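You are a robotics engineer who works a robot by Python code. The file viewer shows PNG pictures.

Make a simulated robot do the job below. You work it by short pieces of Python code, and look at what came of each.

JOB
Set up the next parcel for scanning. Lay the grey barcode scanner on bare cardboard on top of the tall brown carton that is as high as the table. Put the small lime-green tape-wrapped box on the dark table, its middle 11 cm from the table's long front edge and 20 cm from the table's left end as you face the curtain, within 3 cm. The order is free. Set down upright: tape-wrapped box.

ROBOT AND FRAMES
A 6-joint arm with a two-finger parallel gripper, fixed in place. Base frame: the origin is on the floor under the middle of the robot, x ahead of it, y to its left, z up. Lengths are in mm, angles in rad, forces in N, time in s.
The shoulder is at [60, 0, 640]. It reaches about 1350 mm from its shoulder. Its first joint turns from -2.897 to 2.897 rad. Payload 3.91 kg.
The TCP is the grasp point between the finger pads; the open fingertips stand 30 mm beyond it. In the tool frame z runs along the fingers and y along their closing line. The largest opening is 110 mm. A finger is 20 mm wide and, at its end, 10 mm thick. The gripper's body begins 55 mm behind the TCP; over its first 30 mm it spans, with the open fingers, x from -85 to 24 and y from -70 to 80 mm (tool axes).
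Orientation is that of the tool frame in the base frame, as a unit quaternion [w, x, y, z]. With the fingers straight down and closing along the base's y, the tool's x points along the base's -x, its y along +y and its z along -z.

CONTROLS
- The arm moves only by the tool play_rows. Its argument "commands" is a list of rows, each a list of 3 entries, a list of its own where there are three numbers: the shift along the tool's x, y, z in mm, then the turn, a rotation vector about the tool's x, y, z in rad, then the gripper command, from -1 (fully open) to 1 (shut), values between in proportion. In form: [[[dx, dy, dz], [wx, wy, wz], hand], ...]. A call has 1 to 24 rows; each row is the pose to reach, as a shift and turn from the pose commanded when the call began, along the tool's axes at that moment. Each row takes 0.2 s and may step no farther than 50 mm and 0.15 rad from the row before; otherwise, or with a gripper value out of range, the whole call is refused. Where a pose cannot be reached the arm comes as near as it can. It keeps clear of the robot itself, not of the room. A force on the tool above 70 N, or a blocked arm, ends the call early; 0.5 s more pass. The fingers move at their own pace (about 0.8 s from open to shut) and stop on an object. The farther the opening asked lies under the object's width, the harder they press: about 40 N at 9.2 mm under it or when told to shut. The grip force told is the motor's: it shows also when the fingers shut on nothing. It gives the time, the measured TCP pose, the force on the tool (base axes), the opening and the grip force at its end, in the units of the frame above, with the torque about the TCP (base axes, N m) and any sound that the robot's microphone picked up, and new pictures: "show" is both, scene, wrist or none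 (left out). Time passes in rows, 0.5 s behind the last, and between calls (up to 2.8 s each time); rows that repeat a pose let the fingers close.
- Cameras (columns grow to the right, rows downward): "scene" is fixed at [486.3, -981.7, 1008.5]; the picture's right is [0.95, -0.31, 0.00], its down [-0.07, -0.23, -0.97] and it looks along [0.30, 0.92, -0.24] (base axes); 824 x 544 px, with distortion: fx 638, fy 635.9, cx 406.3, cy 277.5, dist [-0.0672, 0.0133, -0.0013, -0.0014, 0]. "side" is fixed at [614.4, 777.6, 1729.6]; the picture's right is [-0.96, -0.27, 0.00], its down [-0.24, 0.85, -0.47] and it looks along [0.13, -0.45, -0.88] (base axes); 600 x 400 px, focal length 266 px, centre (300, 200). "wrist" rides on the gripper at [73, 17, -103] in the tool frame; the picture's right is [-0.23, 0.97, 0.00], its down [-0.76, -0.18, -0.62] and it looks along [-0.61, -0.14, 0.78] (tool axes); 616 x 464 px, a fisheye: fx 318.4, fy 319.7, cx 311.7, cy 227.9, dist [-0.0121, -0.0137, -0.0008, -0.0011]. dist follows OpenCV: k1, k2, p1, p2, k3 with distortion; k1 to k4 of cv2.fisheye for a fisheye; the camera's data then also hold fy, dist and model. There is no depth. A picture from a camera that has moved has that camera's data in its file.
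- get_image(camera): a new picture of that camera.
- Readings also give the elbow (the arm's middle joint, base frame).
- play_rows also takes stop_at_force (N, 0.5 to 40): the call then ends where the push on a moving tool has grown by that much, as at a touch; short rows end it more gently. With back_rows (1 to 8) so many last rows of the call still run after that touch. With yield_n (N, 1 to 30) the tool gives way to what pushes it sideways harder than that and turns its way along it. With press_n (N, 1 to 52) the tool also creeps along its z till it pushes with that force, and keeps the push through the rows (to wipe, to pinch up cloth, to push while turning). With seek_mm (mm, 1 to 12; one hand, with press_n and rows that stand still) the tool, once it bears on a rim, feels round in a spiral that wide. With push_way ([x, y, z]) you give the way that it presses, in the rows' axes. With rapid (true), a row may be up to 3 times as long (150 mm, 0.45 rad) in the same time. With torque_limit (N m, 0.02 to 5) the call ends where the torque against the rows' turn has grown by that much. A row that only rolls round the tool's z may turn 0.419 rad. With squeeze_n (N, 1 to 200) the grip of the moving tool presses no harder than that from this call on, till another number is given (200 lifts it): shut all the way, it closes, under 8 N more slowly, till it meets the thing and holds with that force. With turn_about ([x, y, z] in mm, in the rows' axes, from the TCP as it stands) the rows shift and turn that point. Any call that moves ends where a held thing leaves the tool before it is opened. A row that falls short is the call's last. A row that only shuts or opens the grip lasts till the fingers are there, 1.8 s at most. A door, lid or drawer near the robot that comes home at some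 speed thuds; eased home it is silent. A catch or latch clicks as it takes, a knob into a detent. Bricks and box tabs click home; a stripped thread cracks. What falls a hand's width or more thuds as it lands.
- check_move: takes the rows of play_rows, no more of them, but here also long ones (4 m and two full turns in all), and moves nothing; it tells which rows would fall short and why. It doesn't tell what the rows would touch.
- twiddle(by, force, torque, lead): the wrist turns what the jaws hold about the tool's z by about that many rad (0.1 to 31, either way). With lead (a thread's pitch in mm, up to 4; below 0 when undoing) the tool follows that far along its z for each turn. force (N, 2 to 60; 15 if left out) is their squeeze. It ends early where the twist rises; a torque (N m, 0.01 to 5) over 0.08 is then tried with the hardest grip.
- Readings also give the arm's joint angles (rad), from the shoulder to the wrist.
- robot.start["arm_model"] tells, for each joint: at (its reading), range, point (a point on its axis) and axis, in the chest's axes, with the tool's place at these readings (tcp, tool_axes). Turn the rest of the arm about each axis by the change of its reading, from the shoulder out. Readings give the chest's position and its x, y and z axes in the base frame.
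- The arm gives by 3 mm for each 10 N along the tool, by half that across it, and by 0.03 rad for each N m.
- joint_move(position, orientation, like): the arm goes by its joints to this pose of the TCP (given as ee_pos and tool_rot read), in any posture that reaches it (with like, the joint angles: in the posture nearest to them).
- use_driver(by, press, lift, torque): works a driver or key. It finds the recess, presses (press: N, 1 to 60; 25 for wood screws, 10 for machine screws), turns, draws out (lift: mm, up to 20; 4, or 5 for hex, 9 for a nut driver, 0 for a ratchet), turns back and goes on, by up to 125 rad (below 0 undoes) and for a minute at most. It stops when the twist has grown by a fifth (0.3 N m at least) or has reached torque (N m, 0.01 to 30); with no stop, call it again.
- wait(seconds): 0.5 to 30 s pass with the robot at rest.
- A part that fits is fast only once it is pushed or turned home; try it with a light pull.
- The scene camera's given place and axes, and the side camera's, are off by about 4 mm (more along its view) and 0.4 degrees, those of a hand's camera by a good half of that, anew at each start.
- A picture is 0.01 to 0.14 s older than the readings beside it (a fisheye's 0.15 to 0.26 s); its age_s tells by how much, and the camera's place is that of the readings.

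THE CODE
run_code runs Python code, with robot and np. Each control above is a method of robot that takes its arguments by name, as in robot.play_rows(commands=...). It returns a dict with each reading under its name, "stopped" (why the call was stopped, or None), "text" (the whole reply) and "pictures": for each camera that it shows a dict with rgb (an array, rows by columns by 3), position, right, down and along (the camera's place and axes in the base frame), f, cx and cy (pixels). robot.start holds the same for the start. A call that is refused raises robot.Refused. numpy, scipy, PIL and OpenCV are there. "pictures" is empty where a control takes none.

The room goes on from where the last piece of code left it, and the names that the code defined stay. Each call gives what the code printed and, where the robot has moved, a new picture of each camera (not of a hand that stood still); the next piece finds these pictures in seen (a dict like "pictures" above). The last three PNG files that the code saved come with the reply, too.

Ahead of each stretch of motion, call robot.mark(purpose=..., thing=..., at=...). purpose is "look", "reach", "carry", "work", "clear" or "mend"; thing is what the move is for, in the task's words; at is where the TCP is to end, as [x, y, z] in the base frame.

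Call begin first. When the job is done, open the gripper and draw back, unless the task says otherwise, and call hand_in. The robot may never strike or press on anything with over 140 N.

Request:
begin()

```text
The code runs in /workdir/runs/start0.
time_s: 0.0
ee_pos: [672.5, -254.3, 1033.3]
tool_rot: [0.0, 0.0, 1.0, 0.0]
contact_force: [0.5, 0.6, -0.2]
ft_torque: [-0.02, -0.01, -0.02]
grip_width: 110.1
gripper_force: 0.1
joint angles: [0.396, 0.106, 0.0, 1.518, 0.0, 1.515, -0.396]
elbow: [162.1, -40.7, 1222.1]
chest position: [61.9, -0.3, 639.5]
chest axes: [[1.0, -0.0002, -0.0034], [0.0002, 1.0, 0.001], [0.0034, -0.001, 1.0]]
at 0 s; pictures: scene, wrist, side
```

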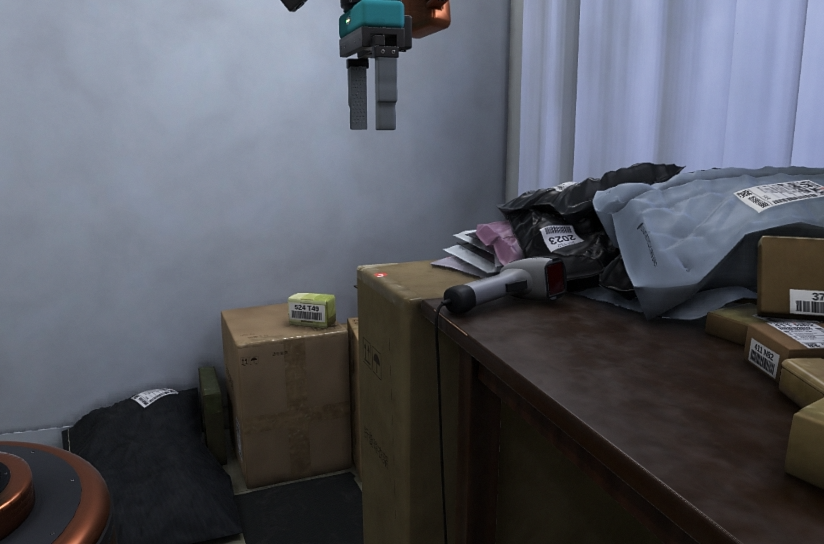

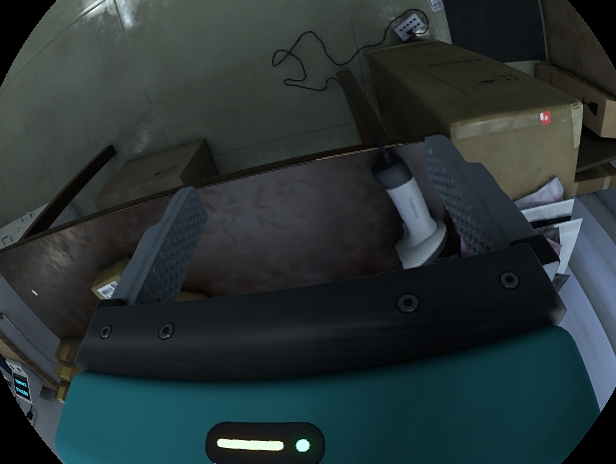

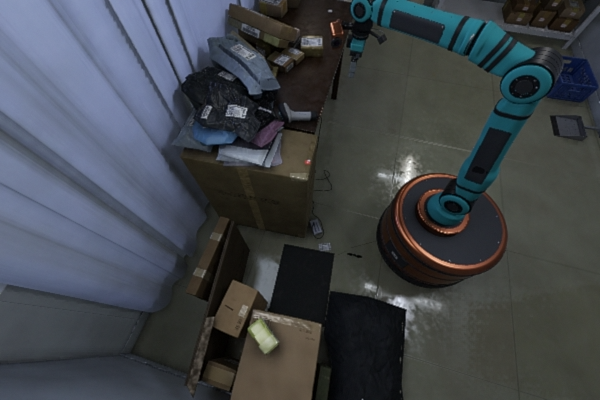

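```python
import numpy as np, cv2
from PIL import Image
s=robot.start
print(s.keys())
for k,v in s.items():
    if k!='pictures': print(k,v)
for n,p in s['pictures'].items():
    print(n,{k:(v if k!='rgb' else v.shape) for k,v in p.items()})
P0=s['pictures']
def crop(img,x0,y0,x1,y1,sc,name,gamma=0.7,grid=True):
    a=img[y0:y1,x0:x1]
    a=(255*(a/255.)**gamma).astype(np.uint8)
    a=cv2.resize(a,None,fx=sc,fy=sc,interpolation=cv2.INTER_CUBIC)
    a=np.ascontiguousarray(a)
    if grid:
        st=10 if (x1-x0)<160 else 20
        for x in range((x0//st+1)*st,x1,st):
            X=int((x-x0+0.5)*sc); cv2.line(a,(X,0),(X,6),(255,255,0),1); cv2.putText(a,str(x),(X-12,17),0,0.33,(255,255,0),1)
        for y in range((y0//st+1)*st,y1,st):
            Y=int((y-y0+0.5)*sc); cv2.line(a,(0,Y),(6,Y),(255,255,0),1); cv2.putText(a,str(y),(8,Y+4),0,0.33,(255,255,0),1)
    Image.fromarray(a).save(name)
crop(P0['scene']['rgb'],340,190,640,400,4,'a.png')
crop(P0['side']['rgb'],170,0,400,250,4,'b.png')
crop(P0['wrist']['rgb'],320,0,616,300,4,'c.png')
```

```text
dict_keys(['stopped', 'text', 'time_s', 'ee_pos', 'tool_rot', 'contact_force', 'ft_torque', 'grip_width', 'gripper_force', 'joint angles', 'elbow', 'chest position', 'chest axes', 'pictures', 'arm_model'])
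stopped None
text time_s: 0.0
ee_pos: [672.5, -254.3, 1033.3]
tool_rot: [0.0, 0.0, 1.0, 0.0]
contact_force: [0.5, 0.6, -0.2]
ft_torque: [-0.02, -0.01, -0.02]
grip_width: 110.1
gripper_force: 0.1
joint angles: [0.396, 0.106, 0.0, 1.518, 0.0, 1.515, -0.396]
elbow: [162.1, -40.7, 1222.1]
chest position: [61.9, -0.3, 639.5]
chest axes: [[1.0, -0.0002, -0.0034], [0.0002, 1.0, 0.001], [0.0034, -0.001, 1.0]]
time_s 0.0
ee_pos [672.5, -254.3, 1033.3]
tool_rot [0.0, 0.0, 1.0, 0.0]
contact_force [0.5, 0.6, -0.2]
ft_torque [-0.02, -0.01, -0.02]
grip_width 110.1
gripper_force 0.1
joint angles [0.396, 0.106, 0.0, 1.518, 0.0, 1.515, -0.396]
elbow [162.1, -40.7, 1222.1]
chest position [61.9, -0.3, 639.5]
chest axes [[1.0, -0.0002, -0.0034], [0.0002, 1.0, 0.001], [0.0034, -0.001, 1.0]]
arm_model {'at': [0.39671, 0.10681, 0.0, 1.51774, 0.00052, 1.51425, -0.39689], 'range': [[-2.86234, 2.86234], [-1.46608, 2.05949], [0.0, 0.0], [0.03491, 2.56563], [-2.86234, 2.86234], [-2.00713, 2.00713], [-3.00197, 3.00197]], 'point': [[-1.6, 0.5, -149.3], [-2.2, 0.6, 0.7], [14.7, -6.5, 177.6], [96.6, -40.9, 585.6], [260.0, -109.4, 623.0], [602.8, -253.0, 604.3], [603.2, -253.1, 534.3]], 'axis': [[0.0034, -0.001, -1.0], [0.3863, 0.9224, 0.0004], [0.0, 0.0, 0.0], [0.3863, 0.9224, 0.0004], [0.9212, -0.3858, -0.0501], [0.3864, 0.9223, 0.001], [0.0063, -0.0016, -1.0]], 'slides': [False, False, False, False, False, False, False], 'tcp': [604.1, -253.3, 399.4], 'tool_axes': [[-1.0, -0.0003, -0.0063], [-0.0003, 1.0, -0.0016], [0.0063, -0.0016, -1.0]]}
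scene {'position': array([ 486.3, -981.7, 1008.5]), 'right': array([ 0.9506, -0.3104,  0.    ]), 'down': array([-0.074 , -0.2265, -0.9712]), 'along': array([ 0.3015,  0.9232, -0.2383]), 'f': 638.0, 'cx': 406.3, 'cy': 277.5, 'fy': 635.9, 'dist': array([-0.0672,  0.0133, -0.0013, -0.0014,  0.    ]), 'model': 'radial', 'age_s': 0.05, 'rgb': (544, 824, 3)}
wrist {'position': array([ 597.6, -238.4, 1135.1]), 'right': array([0.2272, 0.9739, 0.    ]), 'down': array([ 0.762 , -0.1777,  0.6228]), 'along': array([ 0.6065, -0.1414, -0.7824]), 'f': 318.4, 'cx': 311.7, 'cy': 227.9, 'fy': 319.7, 'dist': array([-0.0121, -0.0137, -0.0008, -0.0011]), 'model': 'fisheye', 'age_s': 0.256, 'rgb': (464, 616, 3)}
side {'position': array([ 614.4,  777.6, 1729.6]), 'right': array([-0.9628, -0.27  ,  0.    ]), 'down': array([-0.2384,  0.8501, -0.4696]), 'along': array([ 0.1268, -0.4522, -0.8829]), 'f': 266.2, 'cx': 300.0, 'cy': 200.0, 'age_s': 0.039, 'rgb': (400, 600, 3)}
at 0 s; pictures: a.png, b.png, c.png
```

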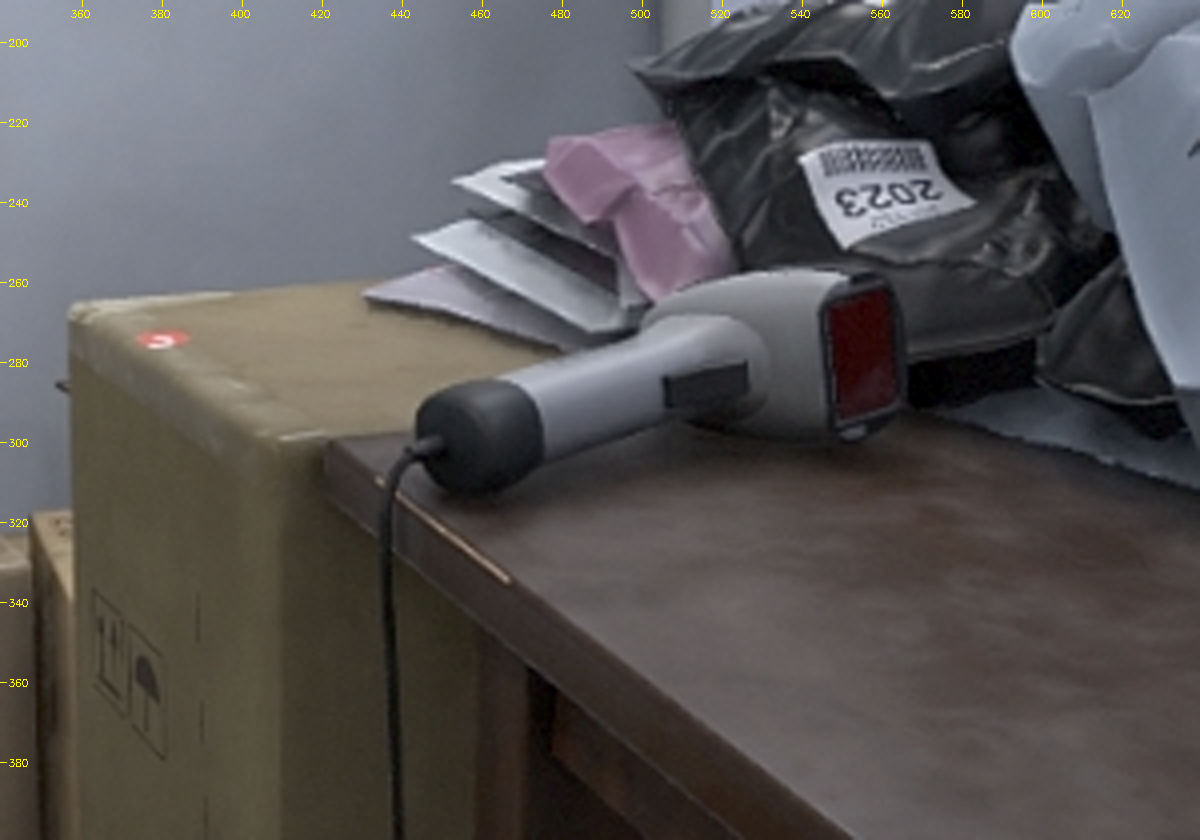

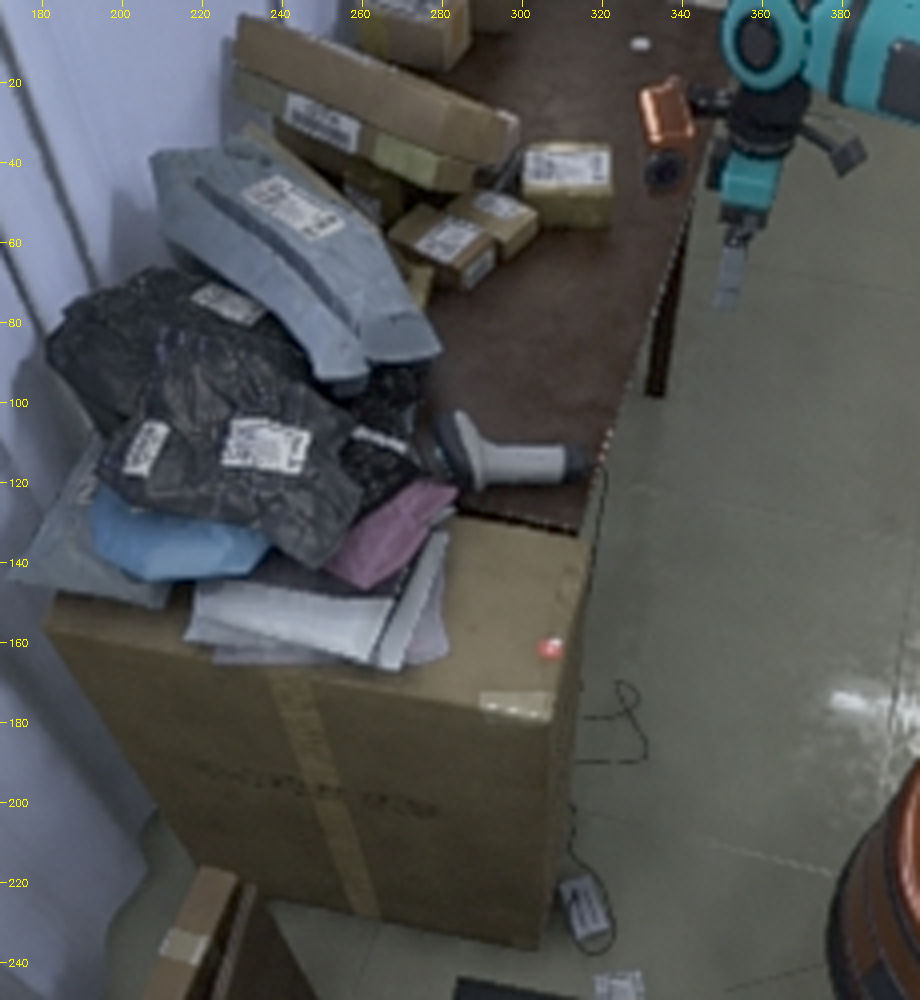

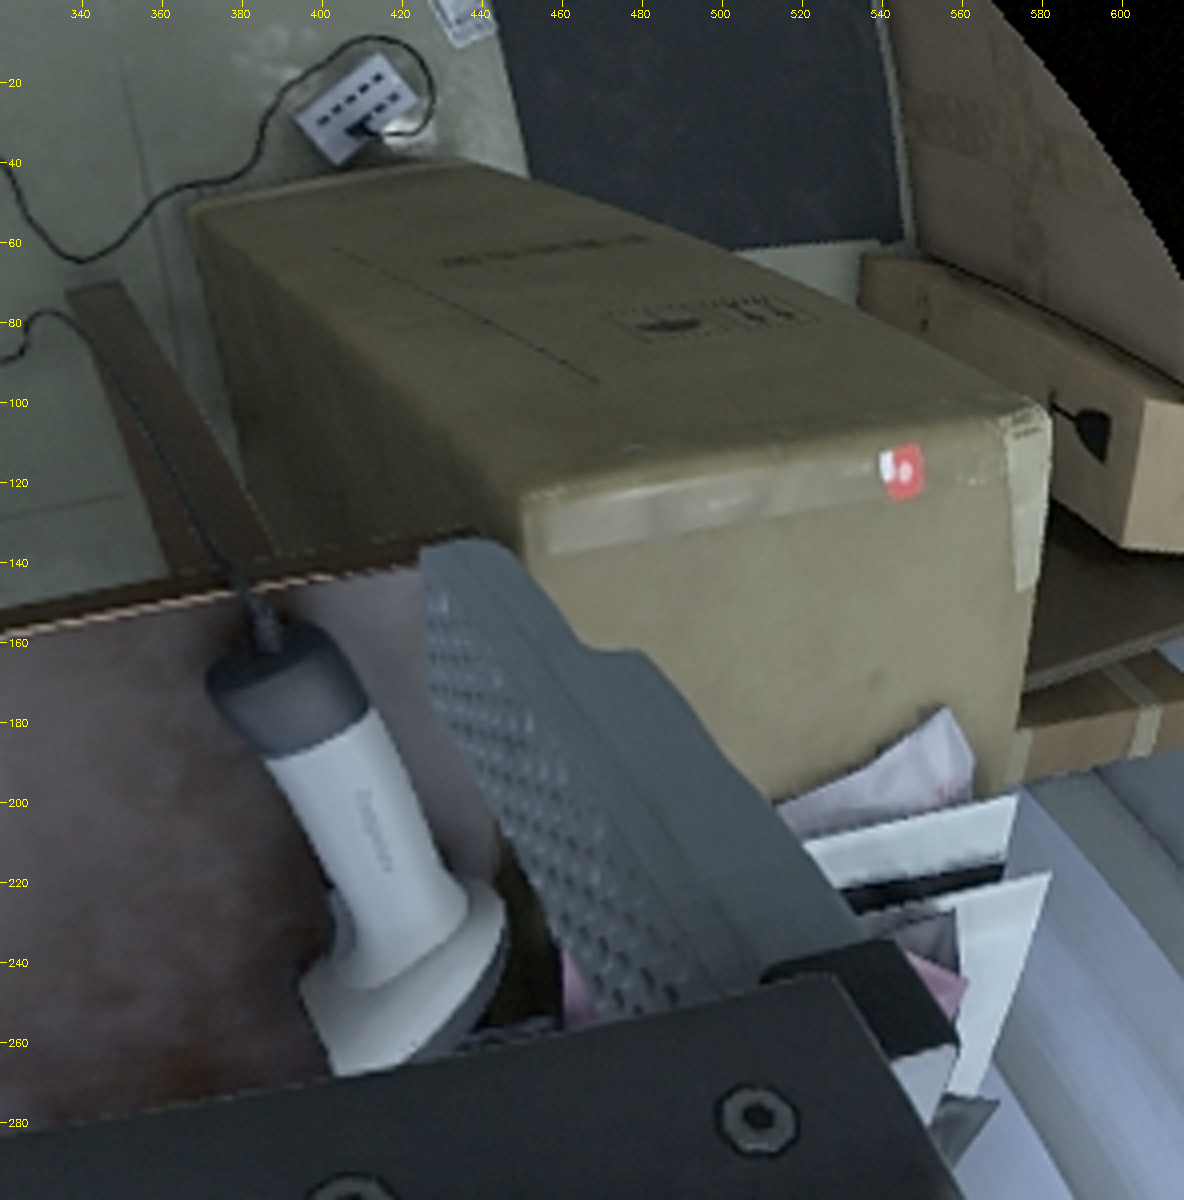

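```python
from scipy.spatial.transform import Rotation as Rot
def camR(p): return np.stack([p['right'],p['down'],p['along']],1)
def Kof(p): return np.array([[p['f'],0,p['cx']],[0,p.get('fy',p['f']),p['cy']],[0,0,1.]])
def ray(p,u,v):
    pt=np.array([[[u,v]]],float)
    if p.get('model')=='fisheye': q=cv2.fisheye.undistortPoints(pt,Kof(p),np.array(p['dist'],float))[0,0]
    elif p.get('model')=='radial': q=cv2.undistortPoints(pt,Kof(p),np.array(p['dist'],float))[0,0]
    else: q=np.array([(u-p['cx'])/p['f'],(v-p['cy'])/p['f']])
    d=camR(p)@np.array([q[0],q[1],1.]); return np.array(p['position'],float),d/np.linalg.norm(d)
def proj(p,X):
    X=np.atleast_2d(np.array(X,float)); c=(X-p['position'])@camR(p)
    if p.get('model')=='fisheye':
        r=np.hypot(c[:,0],c[:,1]); th=np.arctan2(r,c[:,2]); k=p['dist']
        td=th*(1+k[0]*th**2+k[1]*th**4+k[2]*th**6+k[3]*th**8)
        o=np.stack([p['f']*td*c[:,0]/r+p['cx'],p['fy']*td*c[:,1]/r+p['cy']],1)
    elif p.get('model')=='radial':
        o=cv2.projectPoints(c,np.zeros(3),np.zeros(3),Kof(p),np.array(p['dist'],float))[0][:,0]
    else: o=np.stack([p['f']*c[:,0]/c[:,2]+p['cx'],p['f']*c[:,1]/c[:,2]+p['cy']],1)
    return o
def tri(obs):
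    A=np.zeros((3,3));b=np.zeros(3)
    for p,u,v in obs:
        o,d=ray(p,u,v);M=np.eye(3)-np.outer(d,d);A+=M;b+=M@o
    X=np.linalg.solve(A,b)
    return X.round(1),[ (proj(p,X)[0]-[u,v]).round(1) for p,u,v in obs]
def onz(p,u,v,z):
    o,d=ray(p,u,v); return (o+d*(z-o[2])/d[2]).round(1)
S,W,D=P0['scene'],P0['wrist'],P0['side']
print('red',tri([(S,380.5,274),(W,545,117),(D,307,161.5)]))
print('carton far corner',tri([(S,357,266),(W,581,102),(D,307.5,179)]))
print('carton near corner',tri([(S,409,299.5),(W,450,123),(D,317,134)]))
print('table corner',tri([(S,421.5,299.5),(D,314,132.5)]))
print('cord exit',tri([(S,449,300),(W,387,160),(D,317,115)]))
crop(S['rgb'],210,270,370,400,7,'a.png')
crop(D['rgb'],200,270,340,400,8,'b.png')
crop(D['rgb'],260,90,340,190,11,'c.png')
```

```text
red (array([777.3,  79.1, 747.4]), [array([-3.9, -1.2]), array([-2.5,  4.4]), array([0. , 0.6])])
carton far corner (array([753.8, 166.2, 745. ]), [array([-4.8, -1.1]), array([-2.4,  3.7]), array([-0.4,  0.3])])
carton near corner (array([773.6, -90.6, 745.7]), [array([-5., -1.]), array([-3.2,  5.6]), array([-0.1,  0.8])])
table corner (array([ 793.9, -103.7,  744.6]), [array([-2.1,  0.8]), array([-0.6, -0.4])])
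cord exit (array([ 800.6, -189. ,  768.3]), [array([-4.7, -0.6]), array([-3.2,  4.5]), array([-0.4,  0.7])])
at 0 s; pictures: a.png, b.png, c.png
```

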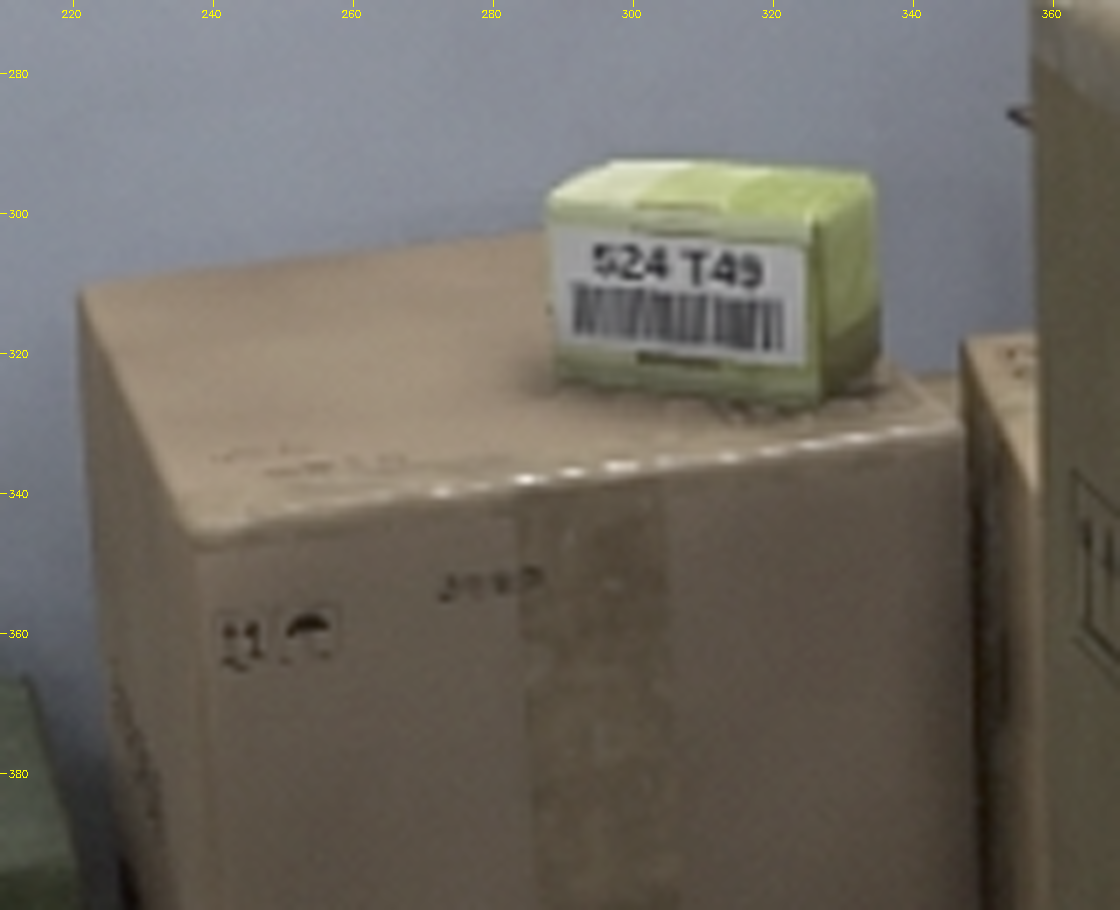

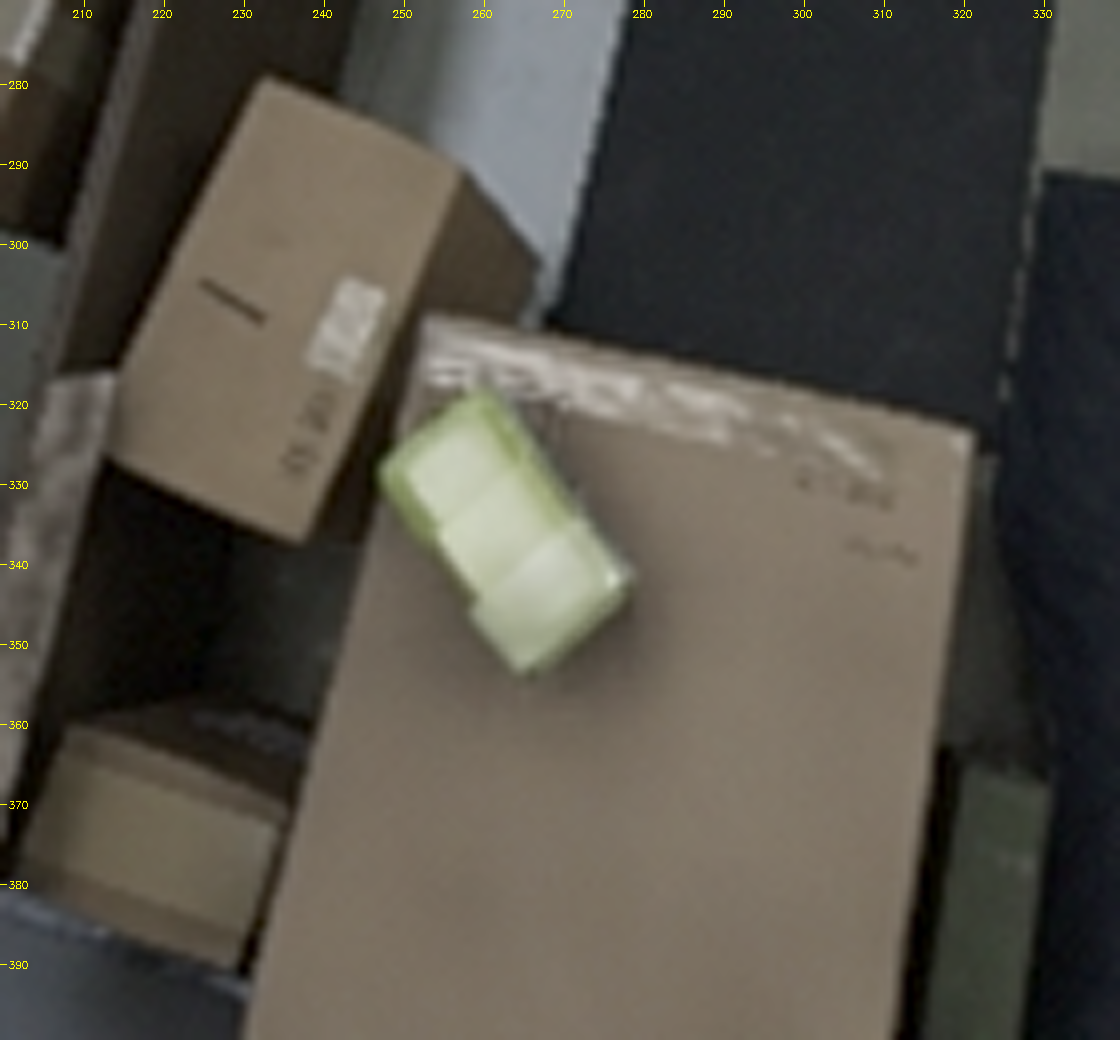

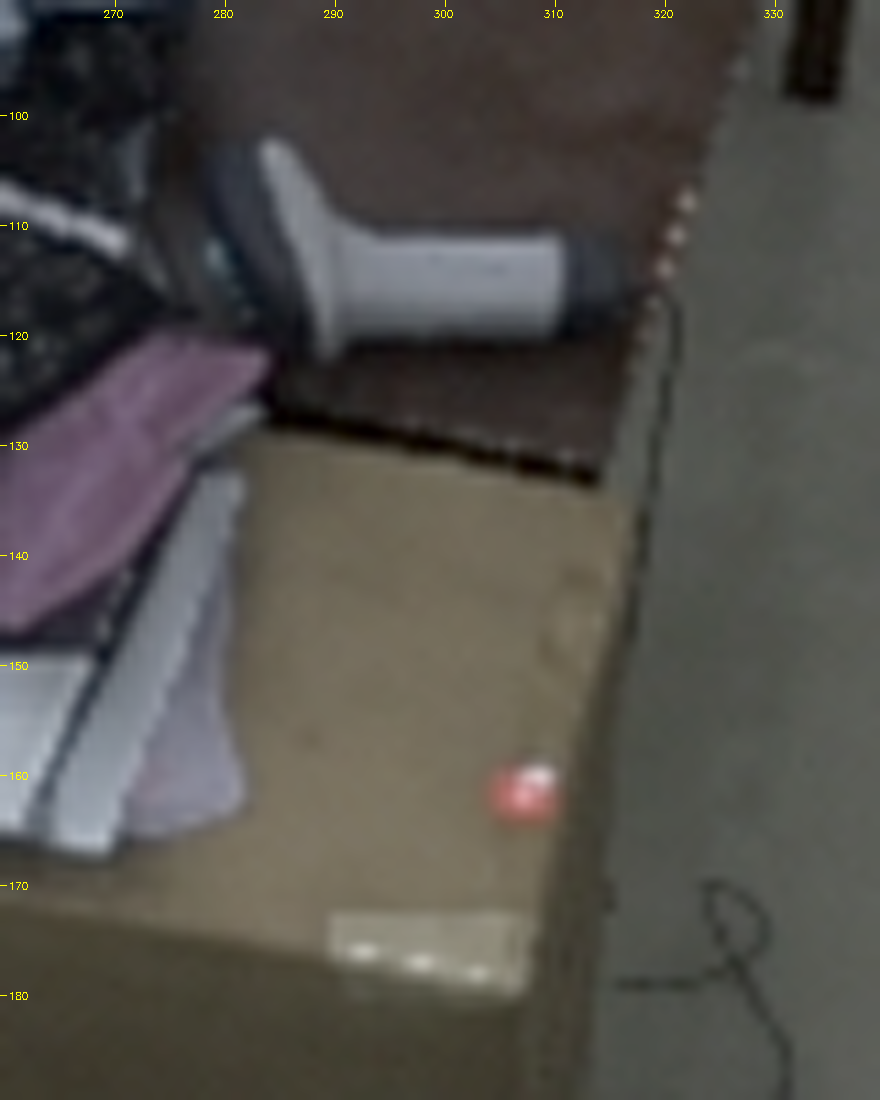

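```python
tcp=np.array(s['ee_pos'])
for sy in (-1,1):
  for yy in (55,65):
    for sx in (-10,10):
        X=tcp+[sx,sy*yy,-30]
        print(X,proj(S,X).round(1),proj(D,X).round(1),proj(W,X).round(1))
crop(S['rgb'],320,20,440,140,9,'a.png')
crop(D['rgb'],320,10,400,90,12,'b.png')
crop(W['rgb'],80,120,560,330,2.5,'c.png')
```

```text
[ 662.5 -309.3 1003.3] [[367.4 127. ]] [[357.8  61.1]] [[203.5 187.8]]
[ 682.5 -309.3 1003.3] [[385.5 126.9]] [[353.2  60.3]] [[218.4 218.9]]
[ 662.5 -319.3 1003.3] [[369.8 127. ]] [[358.2  59.6]] [[187.  192.2]]
[ 682.5 -319.3 1003.3] [[388.2 127. ]] [[353.6  58.8]] [[202.3 222.3]]
[ 662.5 -199.3 1003.3] [[344.6 126.3]] [[353.1  77.6]] [[425.8 142.1]]
[ 682.5 -199.3 1003.3] [[360.5 126.3]] [[348.3  76.7]] [[427.5 178.6]]
[ 662.5 -189.3 1003.3] [[342.8 126.3]] [[352.7  79.2]] [[445.4 139.2]]
[ 682.5 -189.3 1003.3] [[358.5 126.2]] [[347.9  78.3]] [[445.9 175.5]]
at 0 s; pictures: a.png, b.png, c.png
```

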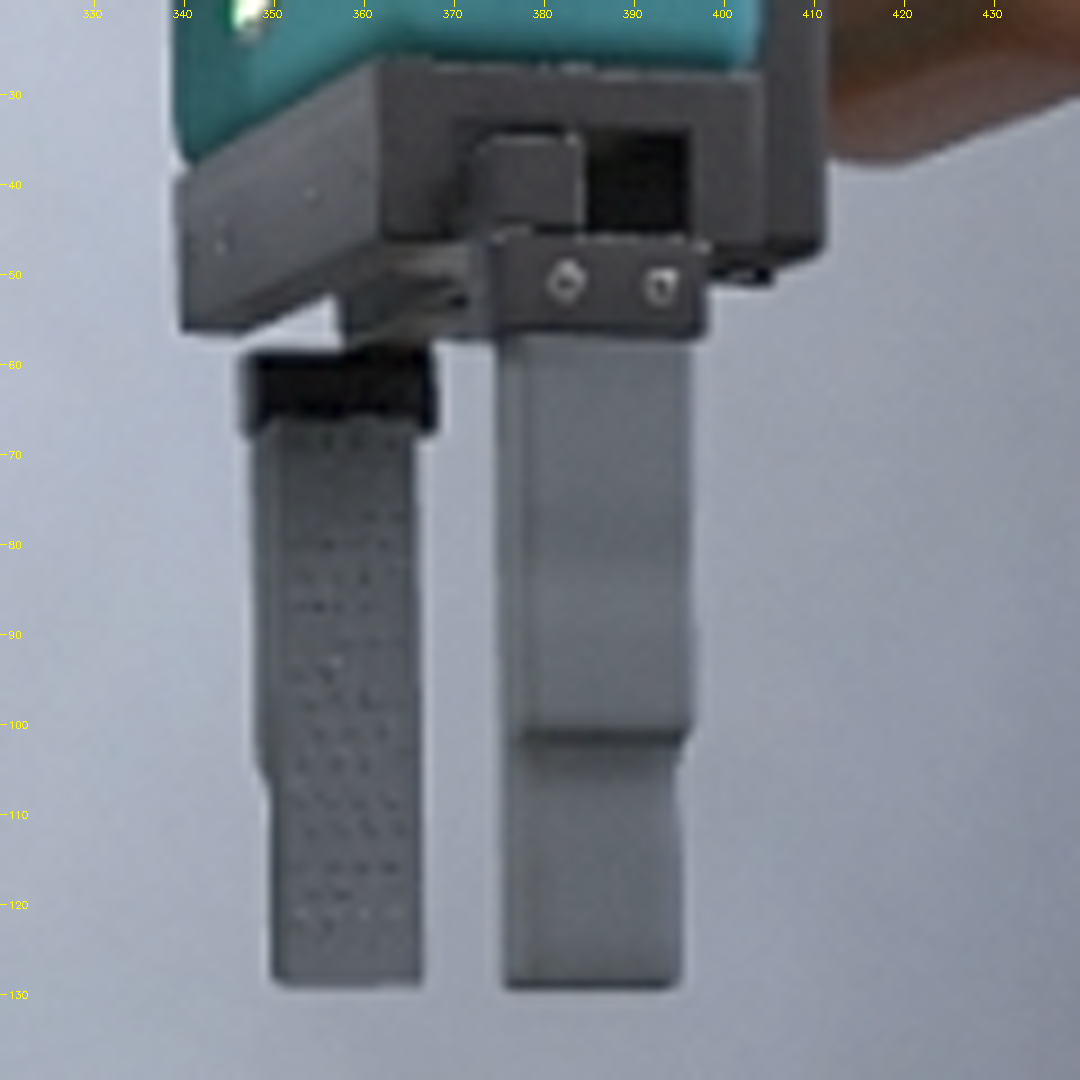

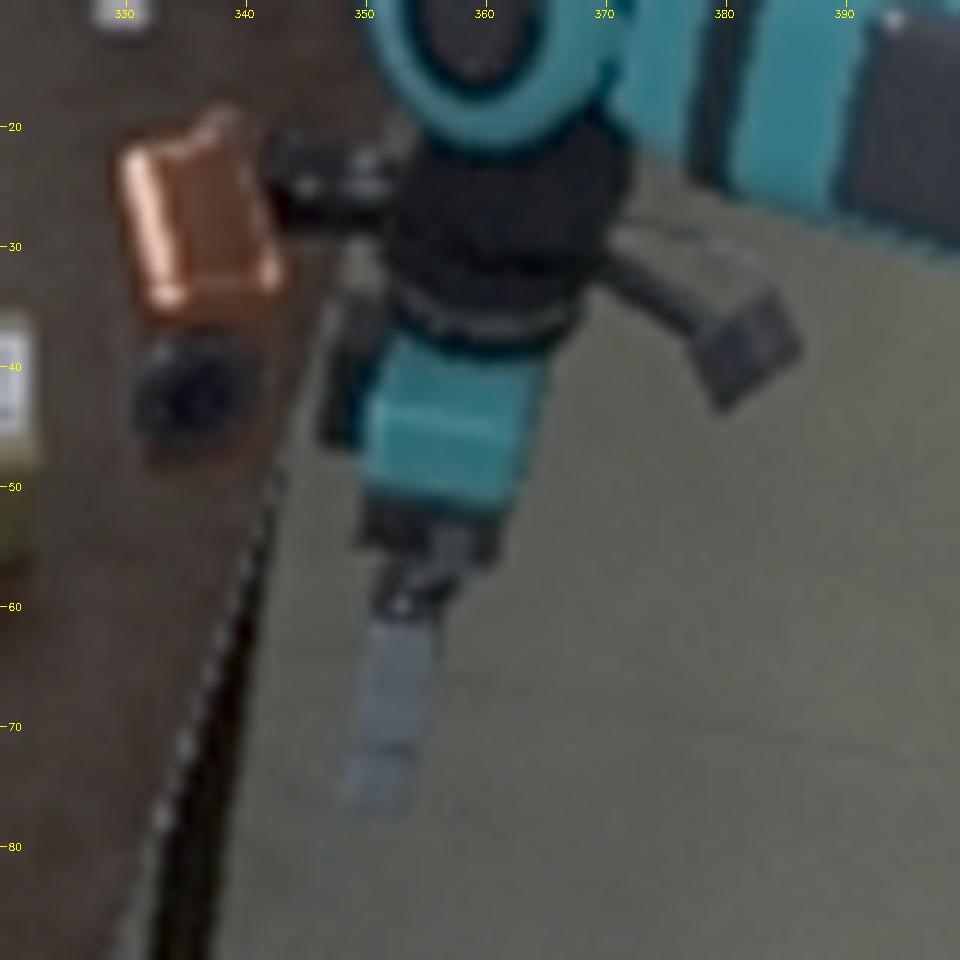

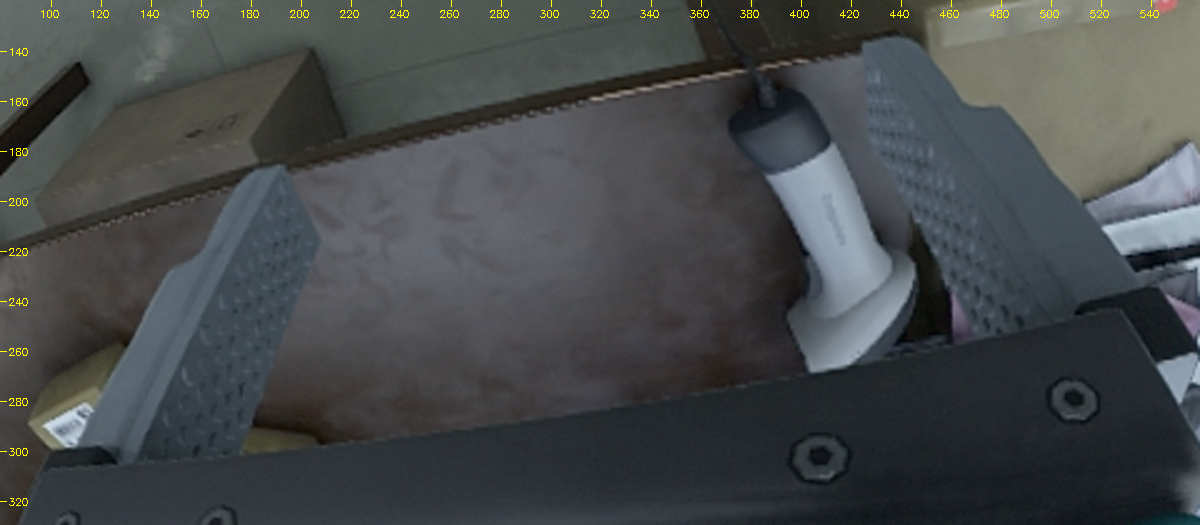

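```python
crop(S['rgb'],660,220,824,500,4,'a.png')
crop(D['rgb'],260,160,420,340,6,'b.png')
crop(W['rgb'],250,0,616,160,3.5,'c.png')
```

```text
at 0 s; pictures: a.png, b.png, c.png
```

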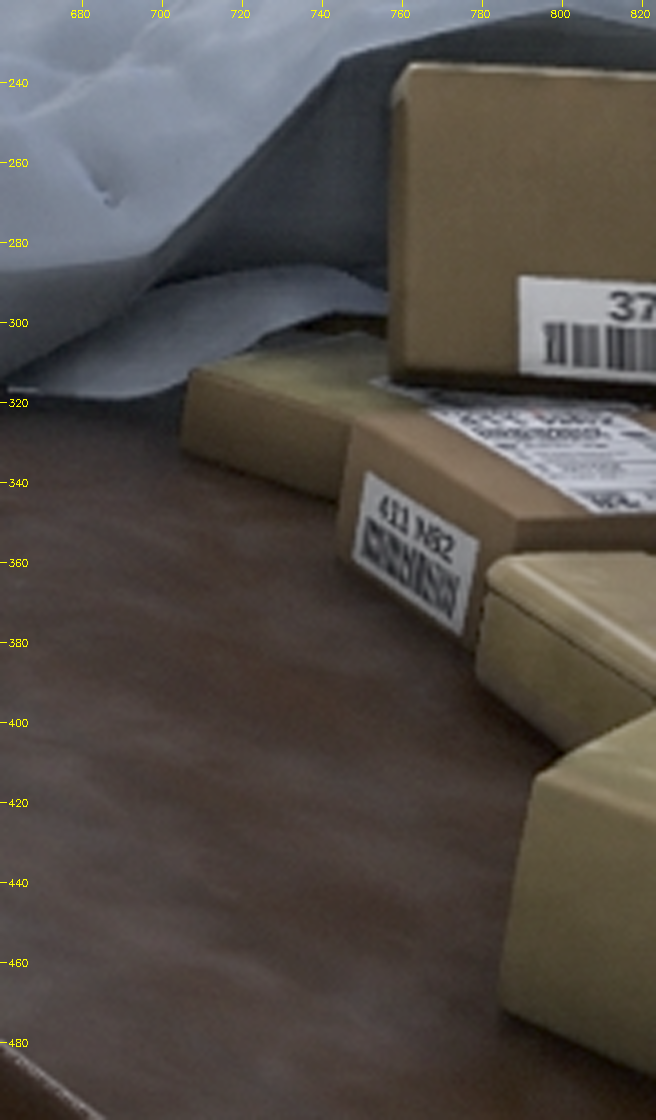

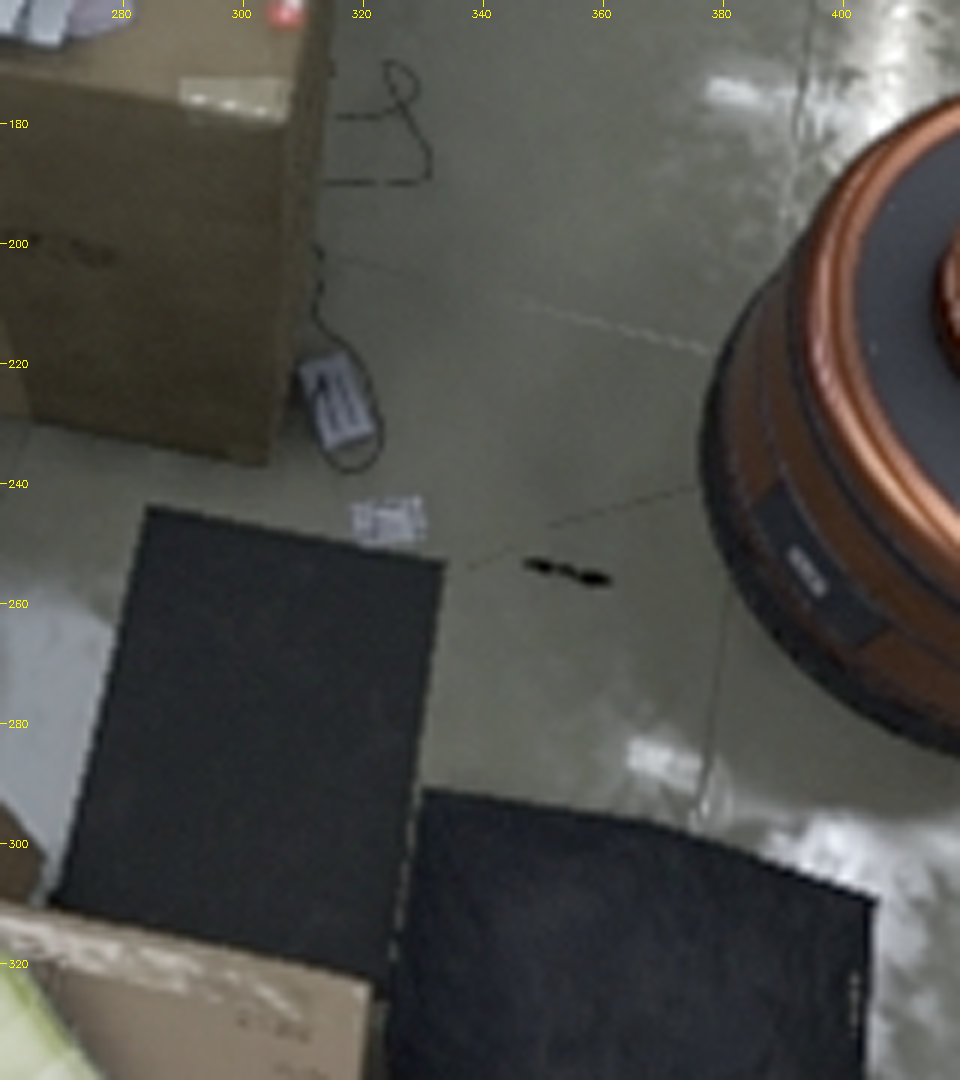

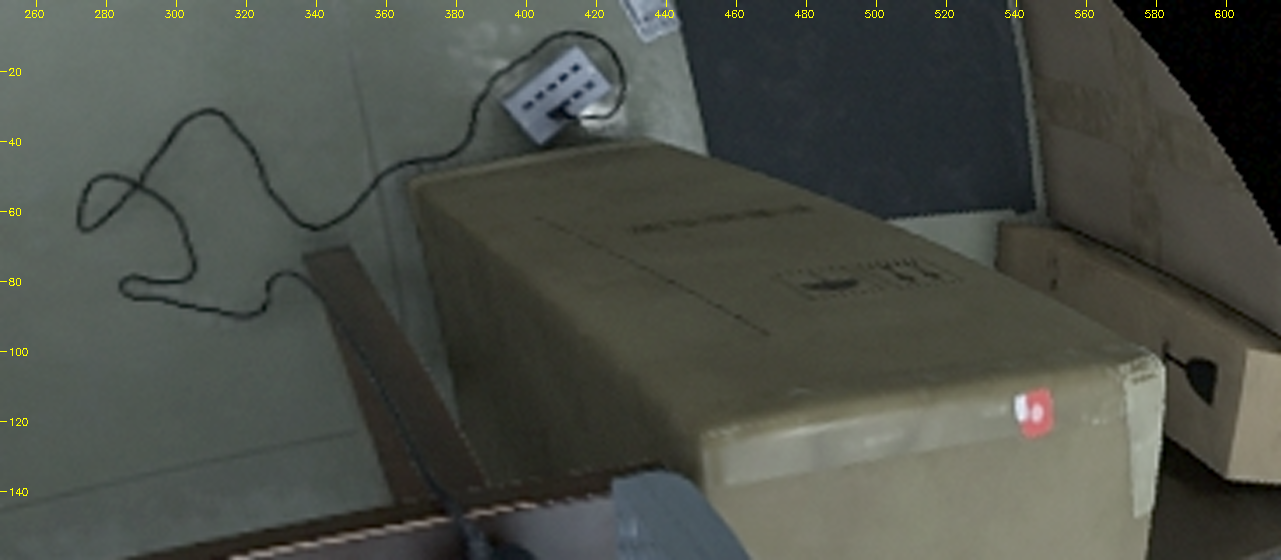

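```python
from scipy.optimize import least_squares
def adj(p,x):
    q=dict(p); R=camR(p); R2=R@Rot.from_rotvec(x[3:6]).as_matrix()
    q['position']=np.array(p['position'])+R@x[:3]; q['right'],q['down'],q['along']=R2.T
    return q
pts={ # name: obs, zfix
'red':({'S':(380.5,274),'W':(545,117),'D':(307.2,161.7)},None),
'cfar':({'S':(357,266),'W':(581,102),'D':(307.5,179)},None),
'cnear':({'S':(409,299.5),'W':(450,123),'D':(317,135)},None),
'tcorner':({'S':(421.5,299.5),'D':(314,132.5)},None),
'cord':({'S':(449,300),'W':(387,160),'D':(317,115)},None),
'lilac':({'S':(430.5,263),'W':(556,176.5),'D':(282,162)},None),
'white2':({'S':(443,249),'W':(574,198.5)},None),
'white3':({'S':(453,234.5),'W':(582,217.5)},None),
'cbot':({'W':(436,39.5),'D':(304.3,236.5)},0),
'cross':({'W':(289,52.5),'D':(326.5,176.5)},4),
'strip':({'W':(409,26.5),'D':(315.5,226)},None),
'mat':({'W':(545,60),'S':(351,472)},5),
'lc1':({'S':(238,346.5),'D':(321,323.5)},None),
'lc2':({'S':(347,330),'D':(252.5,309)},None),
}
known=[('S',tcp+[-10,-55,-30],(375.5,129.5)),('S',tcp+[10,-65,-30],(395.3,129.5)),('S',tcp+[-10,65,-30],(349.7,129)),('S',tcp+[10,55,-30],(366.7,129)),
('D',tcp+[0,65,-30],(350.5,77.5))]
C0={'S':S,'W':W,'D':D}
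names=list(pts)
X0=np.array([tri([(C0[c],*uv) for c,uv in pts[n][0].items()])[0] for n in names])
def res(x):
    C={c:adj(C0[c],x[6*i:6*i+6]) for i,c in enumerate('SWD')}
    r=[]
    for i,(sp,sr) in enumerate([(4,.4),(2.3,.25),(4,.4)]):
        r+=list(x[6*i:6*i+3]/np.array([sp,sp,sp*1.5]))+list(x[6*i+3:6*i+6]/np.radians(sr))
    X=x[18:].reshape(-1,3)
    for j,n in enumerate(names):
        for c,uv in pts[n][0].items(): r+=list((proj(C[c],X[j])[0]-uv)/(1.0 if c!='D' else .7))
        if pts[n][1] is not None: r.append((X[j,2]-pts[n][1])/3)
    for c,Xk,uv in known: r+=list((proj(C[c],Xk)[0]-uv)/1.0)
    return np.array(r)
sol=least_squares(res,np.r_[np.zeros(18),X0.ravel()],loss='soft_l1',x_scale=np.r_[[1,1,1,.002,.002,.002]*3,np.ones(X0.size)])
x=sol.x
for i in range(3): print(x[6*i:6*i+3].round(1),np.degrees(x[6*i+3:6*i+6]).round(2))
S1,W1,D1=[adj(C0[c],x[6*i:6*i+6]) for i,c in enumerate('SWD')]
C1={'S':S1,'W':W1,'D':D1}
for j,n in enumerate(names): 
    Xj=x[18+3*j:21+3*j]; print(n,Xj.round(1),[(proj(C1[c],Xj)[0]-uv).round(1) for c,uv in pts[n][0].items()])
for c,Xk,uv in known: print(c,(proj(C1[c],Xk)[0]-uv).round(1))
xcal=x[:18].copy()
```

```text
[-4.7  0.9 -2.6] [ 0.23 -0.28  0.1 ]
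[0.5 3.  1.6] [-0.2  -0.2  -0.11]
[ 0.3 -0.1 -1. ] [-0.21  0.   -0.13]
red [774.5  81.4 748.3] [array([0.1, 0.3]), array([0.3, 0.2]), array([ 0.3, -0.1])]
cfar [751.6 168.4 746. ] [array([-0.5,  0.4]), array([0.2, 0.3]), array([-0.1, -0.3])]
cnear [771.7 -87.1 745.5] [array([-0.6,  0.6]), array([0.3, 0.7]), array([ 0.1, -0.5])]
tcorner [790.2 -94.6 746.7] [array([-0.1,  0.1]), array([-0.2, -0.1])]
cord [ 799.  -186.2  769.5] [array([-0., -0.]), array([-0.,  0.]), array([-0.1,  0. ])]
lilac [882.9 120.  754.2] [array([ 0. , -0.3]), array([-0.3, -0.1]), array([-0.1,  0.2])]
white2 [927.5 170.6 768.5] [array([ 0.1, -0.1]), array([ 0. , -0.1])]
white3 [953.4 182.3 794.4] [array([ 0.3, -0.2]), array([ 0. , -0.3])]
cbot [755.3 169.5   1.1] [array([-0.8, -0.1]), array([-0.3,  0.7])]
cross [ 719.1 -350.7    4. ] [array([0., 0.]), array([0., 0.])]
strip [698.3  74.   15.3] [array([0. , 0.2]), array([0.1, 0. ])]
mat [841.2 681.5   4.5] [array([-0.4, -0.2]), array([ 0.1, -0.4])]
lc1 [542.3 688.7 430.5] [array([-0.4,  0. ]), array([-0.3, -0.1])]
lc2 [850.4 715.7 437.8] [array([ 0.7, -0.1]), array([0.5, 0.2])]
S [-0.6 -0. ]
S [ 0.2 -0.1]
S [-0.  -0.1]
S [ 0.6 -0.1]
D [0.  0.3]
at 0 s; pictures: none, as the robot has not moved
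```

```python
def ortho(p,z,x0,x1,y0,y1,sc=2,gamma=.7,step=50):
    # picture: up = +x, left = +y
    ys=np.arange(y1,y0,-1/sc); xs=np.arange(x1,x0,-1/sc)
    YY,XX=np.meshgrid(ys,xs)
    uv=proj(p,np.stack([XX.ravel(),YY.ravel(),np.full(XX.size,z)],1)).astype(np.float32)
    im=cv2.remap(p['rgb'],uv[:,0].reshape(XX.shape),uv[:,1].reshape(XX.shape),cv2.INTER_CUBIC)
    im=np.ascontiguousarray((255*(im/255.)**gamma).astype(np.uint8))
    ov=im.copy()
    for xx in range(int(np.ceil(x0/step)*step),int(x1),step):
        r=int((x1-xx)*sc); cv2.line(ov,(0,r),(im.shape[1],r),(255,255,0),1); cv2.putText(im,str(xx),(2,r-2),0,.4,(255,255,0),1); cv2.putText(ov,str(xx),(2,r-2),0,.4,(255,255,0),1)
    for yy in range(int(np.ceil(y0/step)*step),int(y1),step):
        c=int((y1-yy)*sc); cv2.line(ov,(c,0),(c,im.shape[0]),(255,255,0),1); cv2.putText(im,str(yy),(c+2,12),0,.4,(255,255,0),1); cv2.putText(ov,str(yy),(c+2,12),0,.4,(255,255,0),1)
    return cv2.addWeighted(im,.7,ov,.3,0)
for nm,p in (('a',S1),('b',W1),('c',D1)):
    Image.fromarray(ortho(p,747,700,1150,-520,220,1.7)).save(nm+'.png')
```

```text
at 0 s; pictures: a.png, b.png, c.png
```

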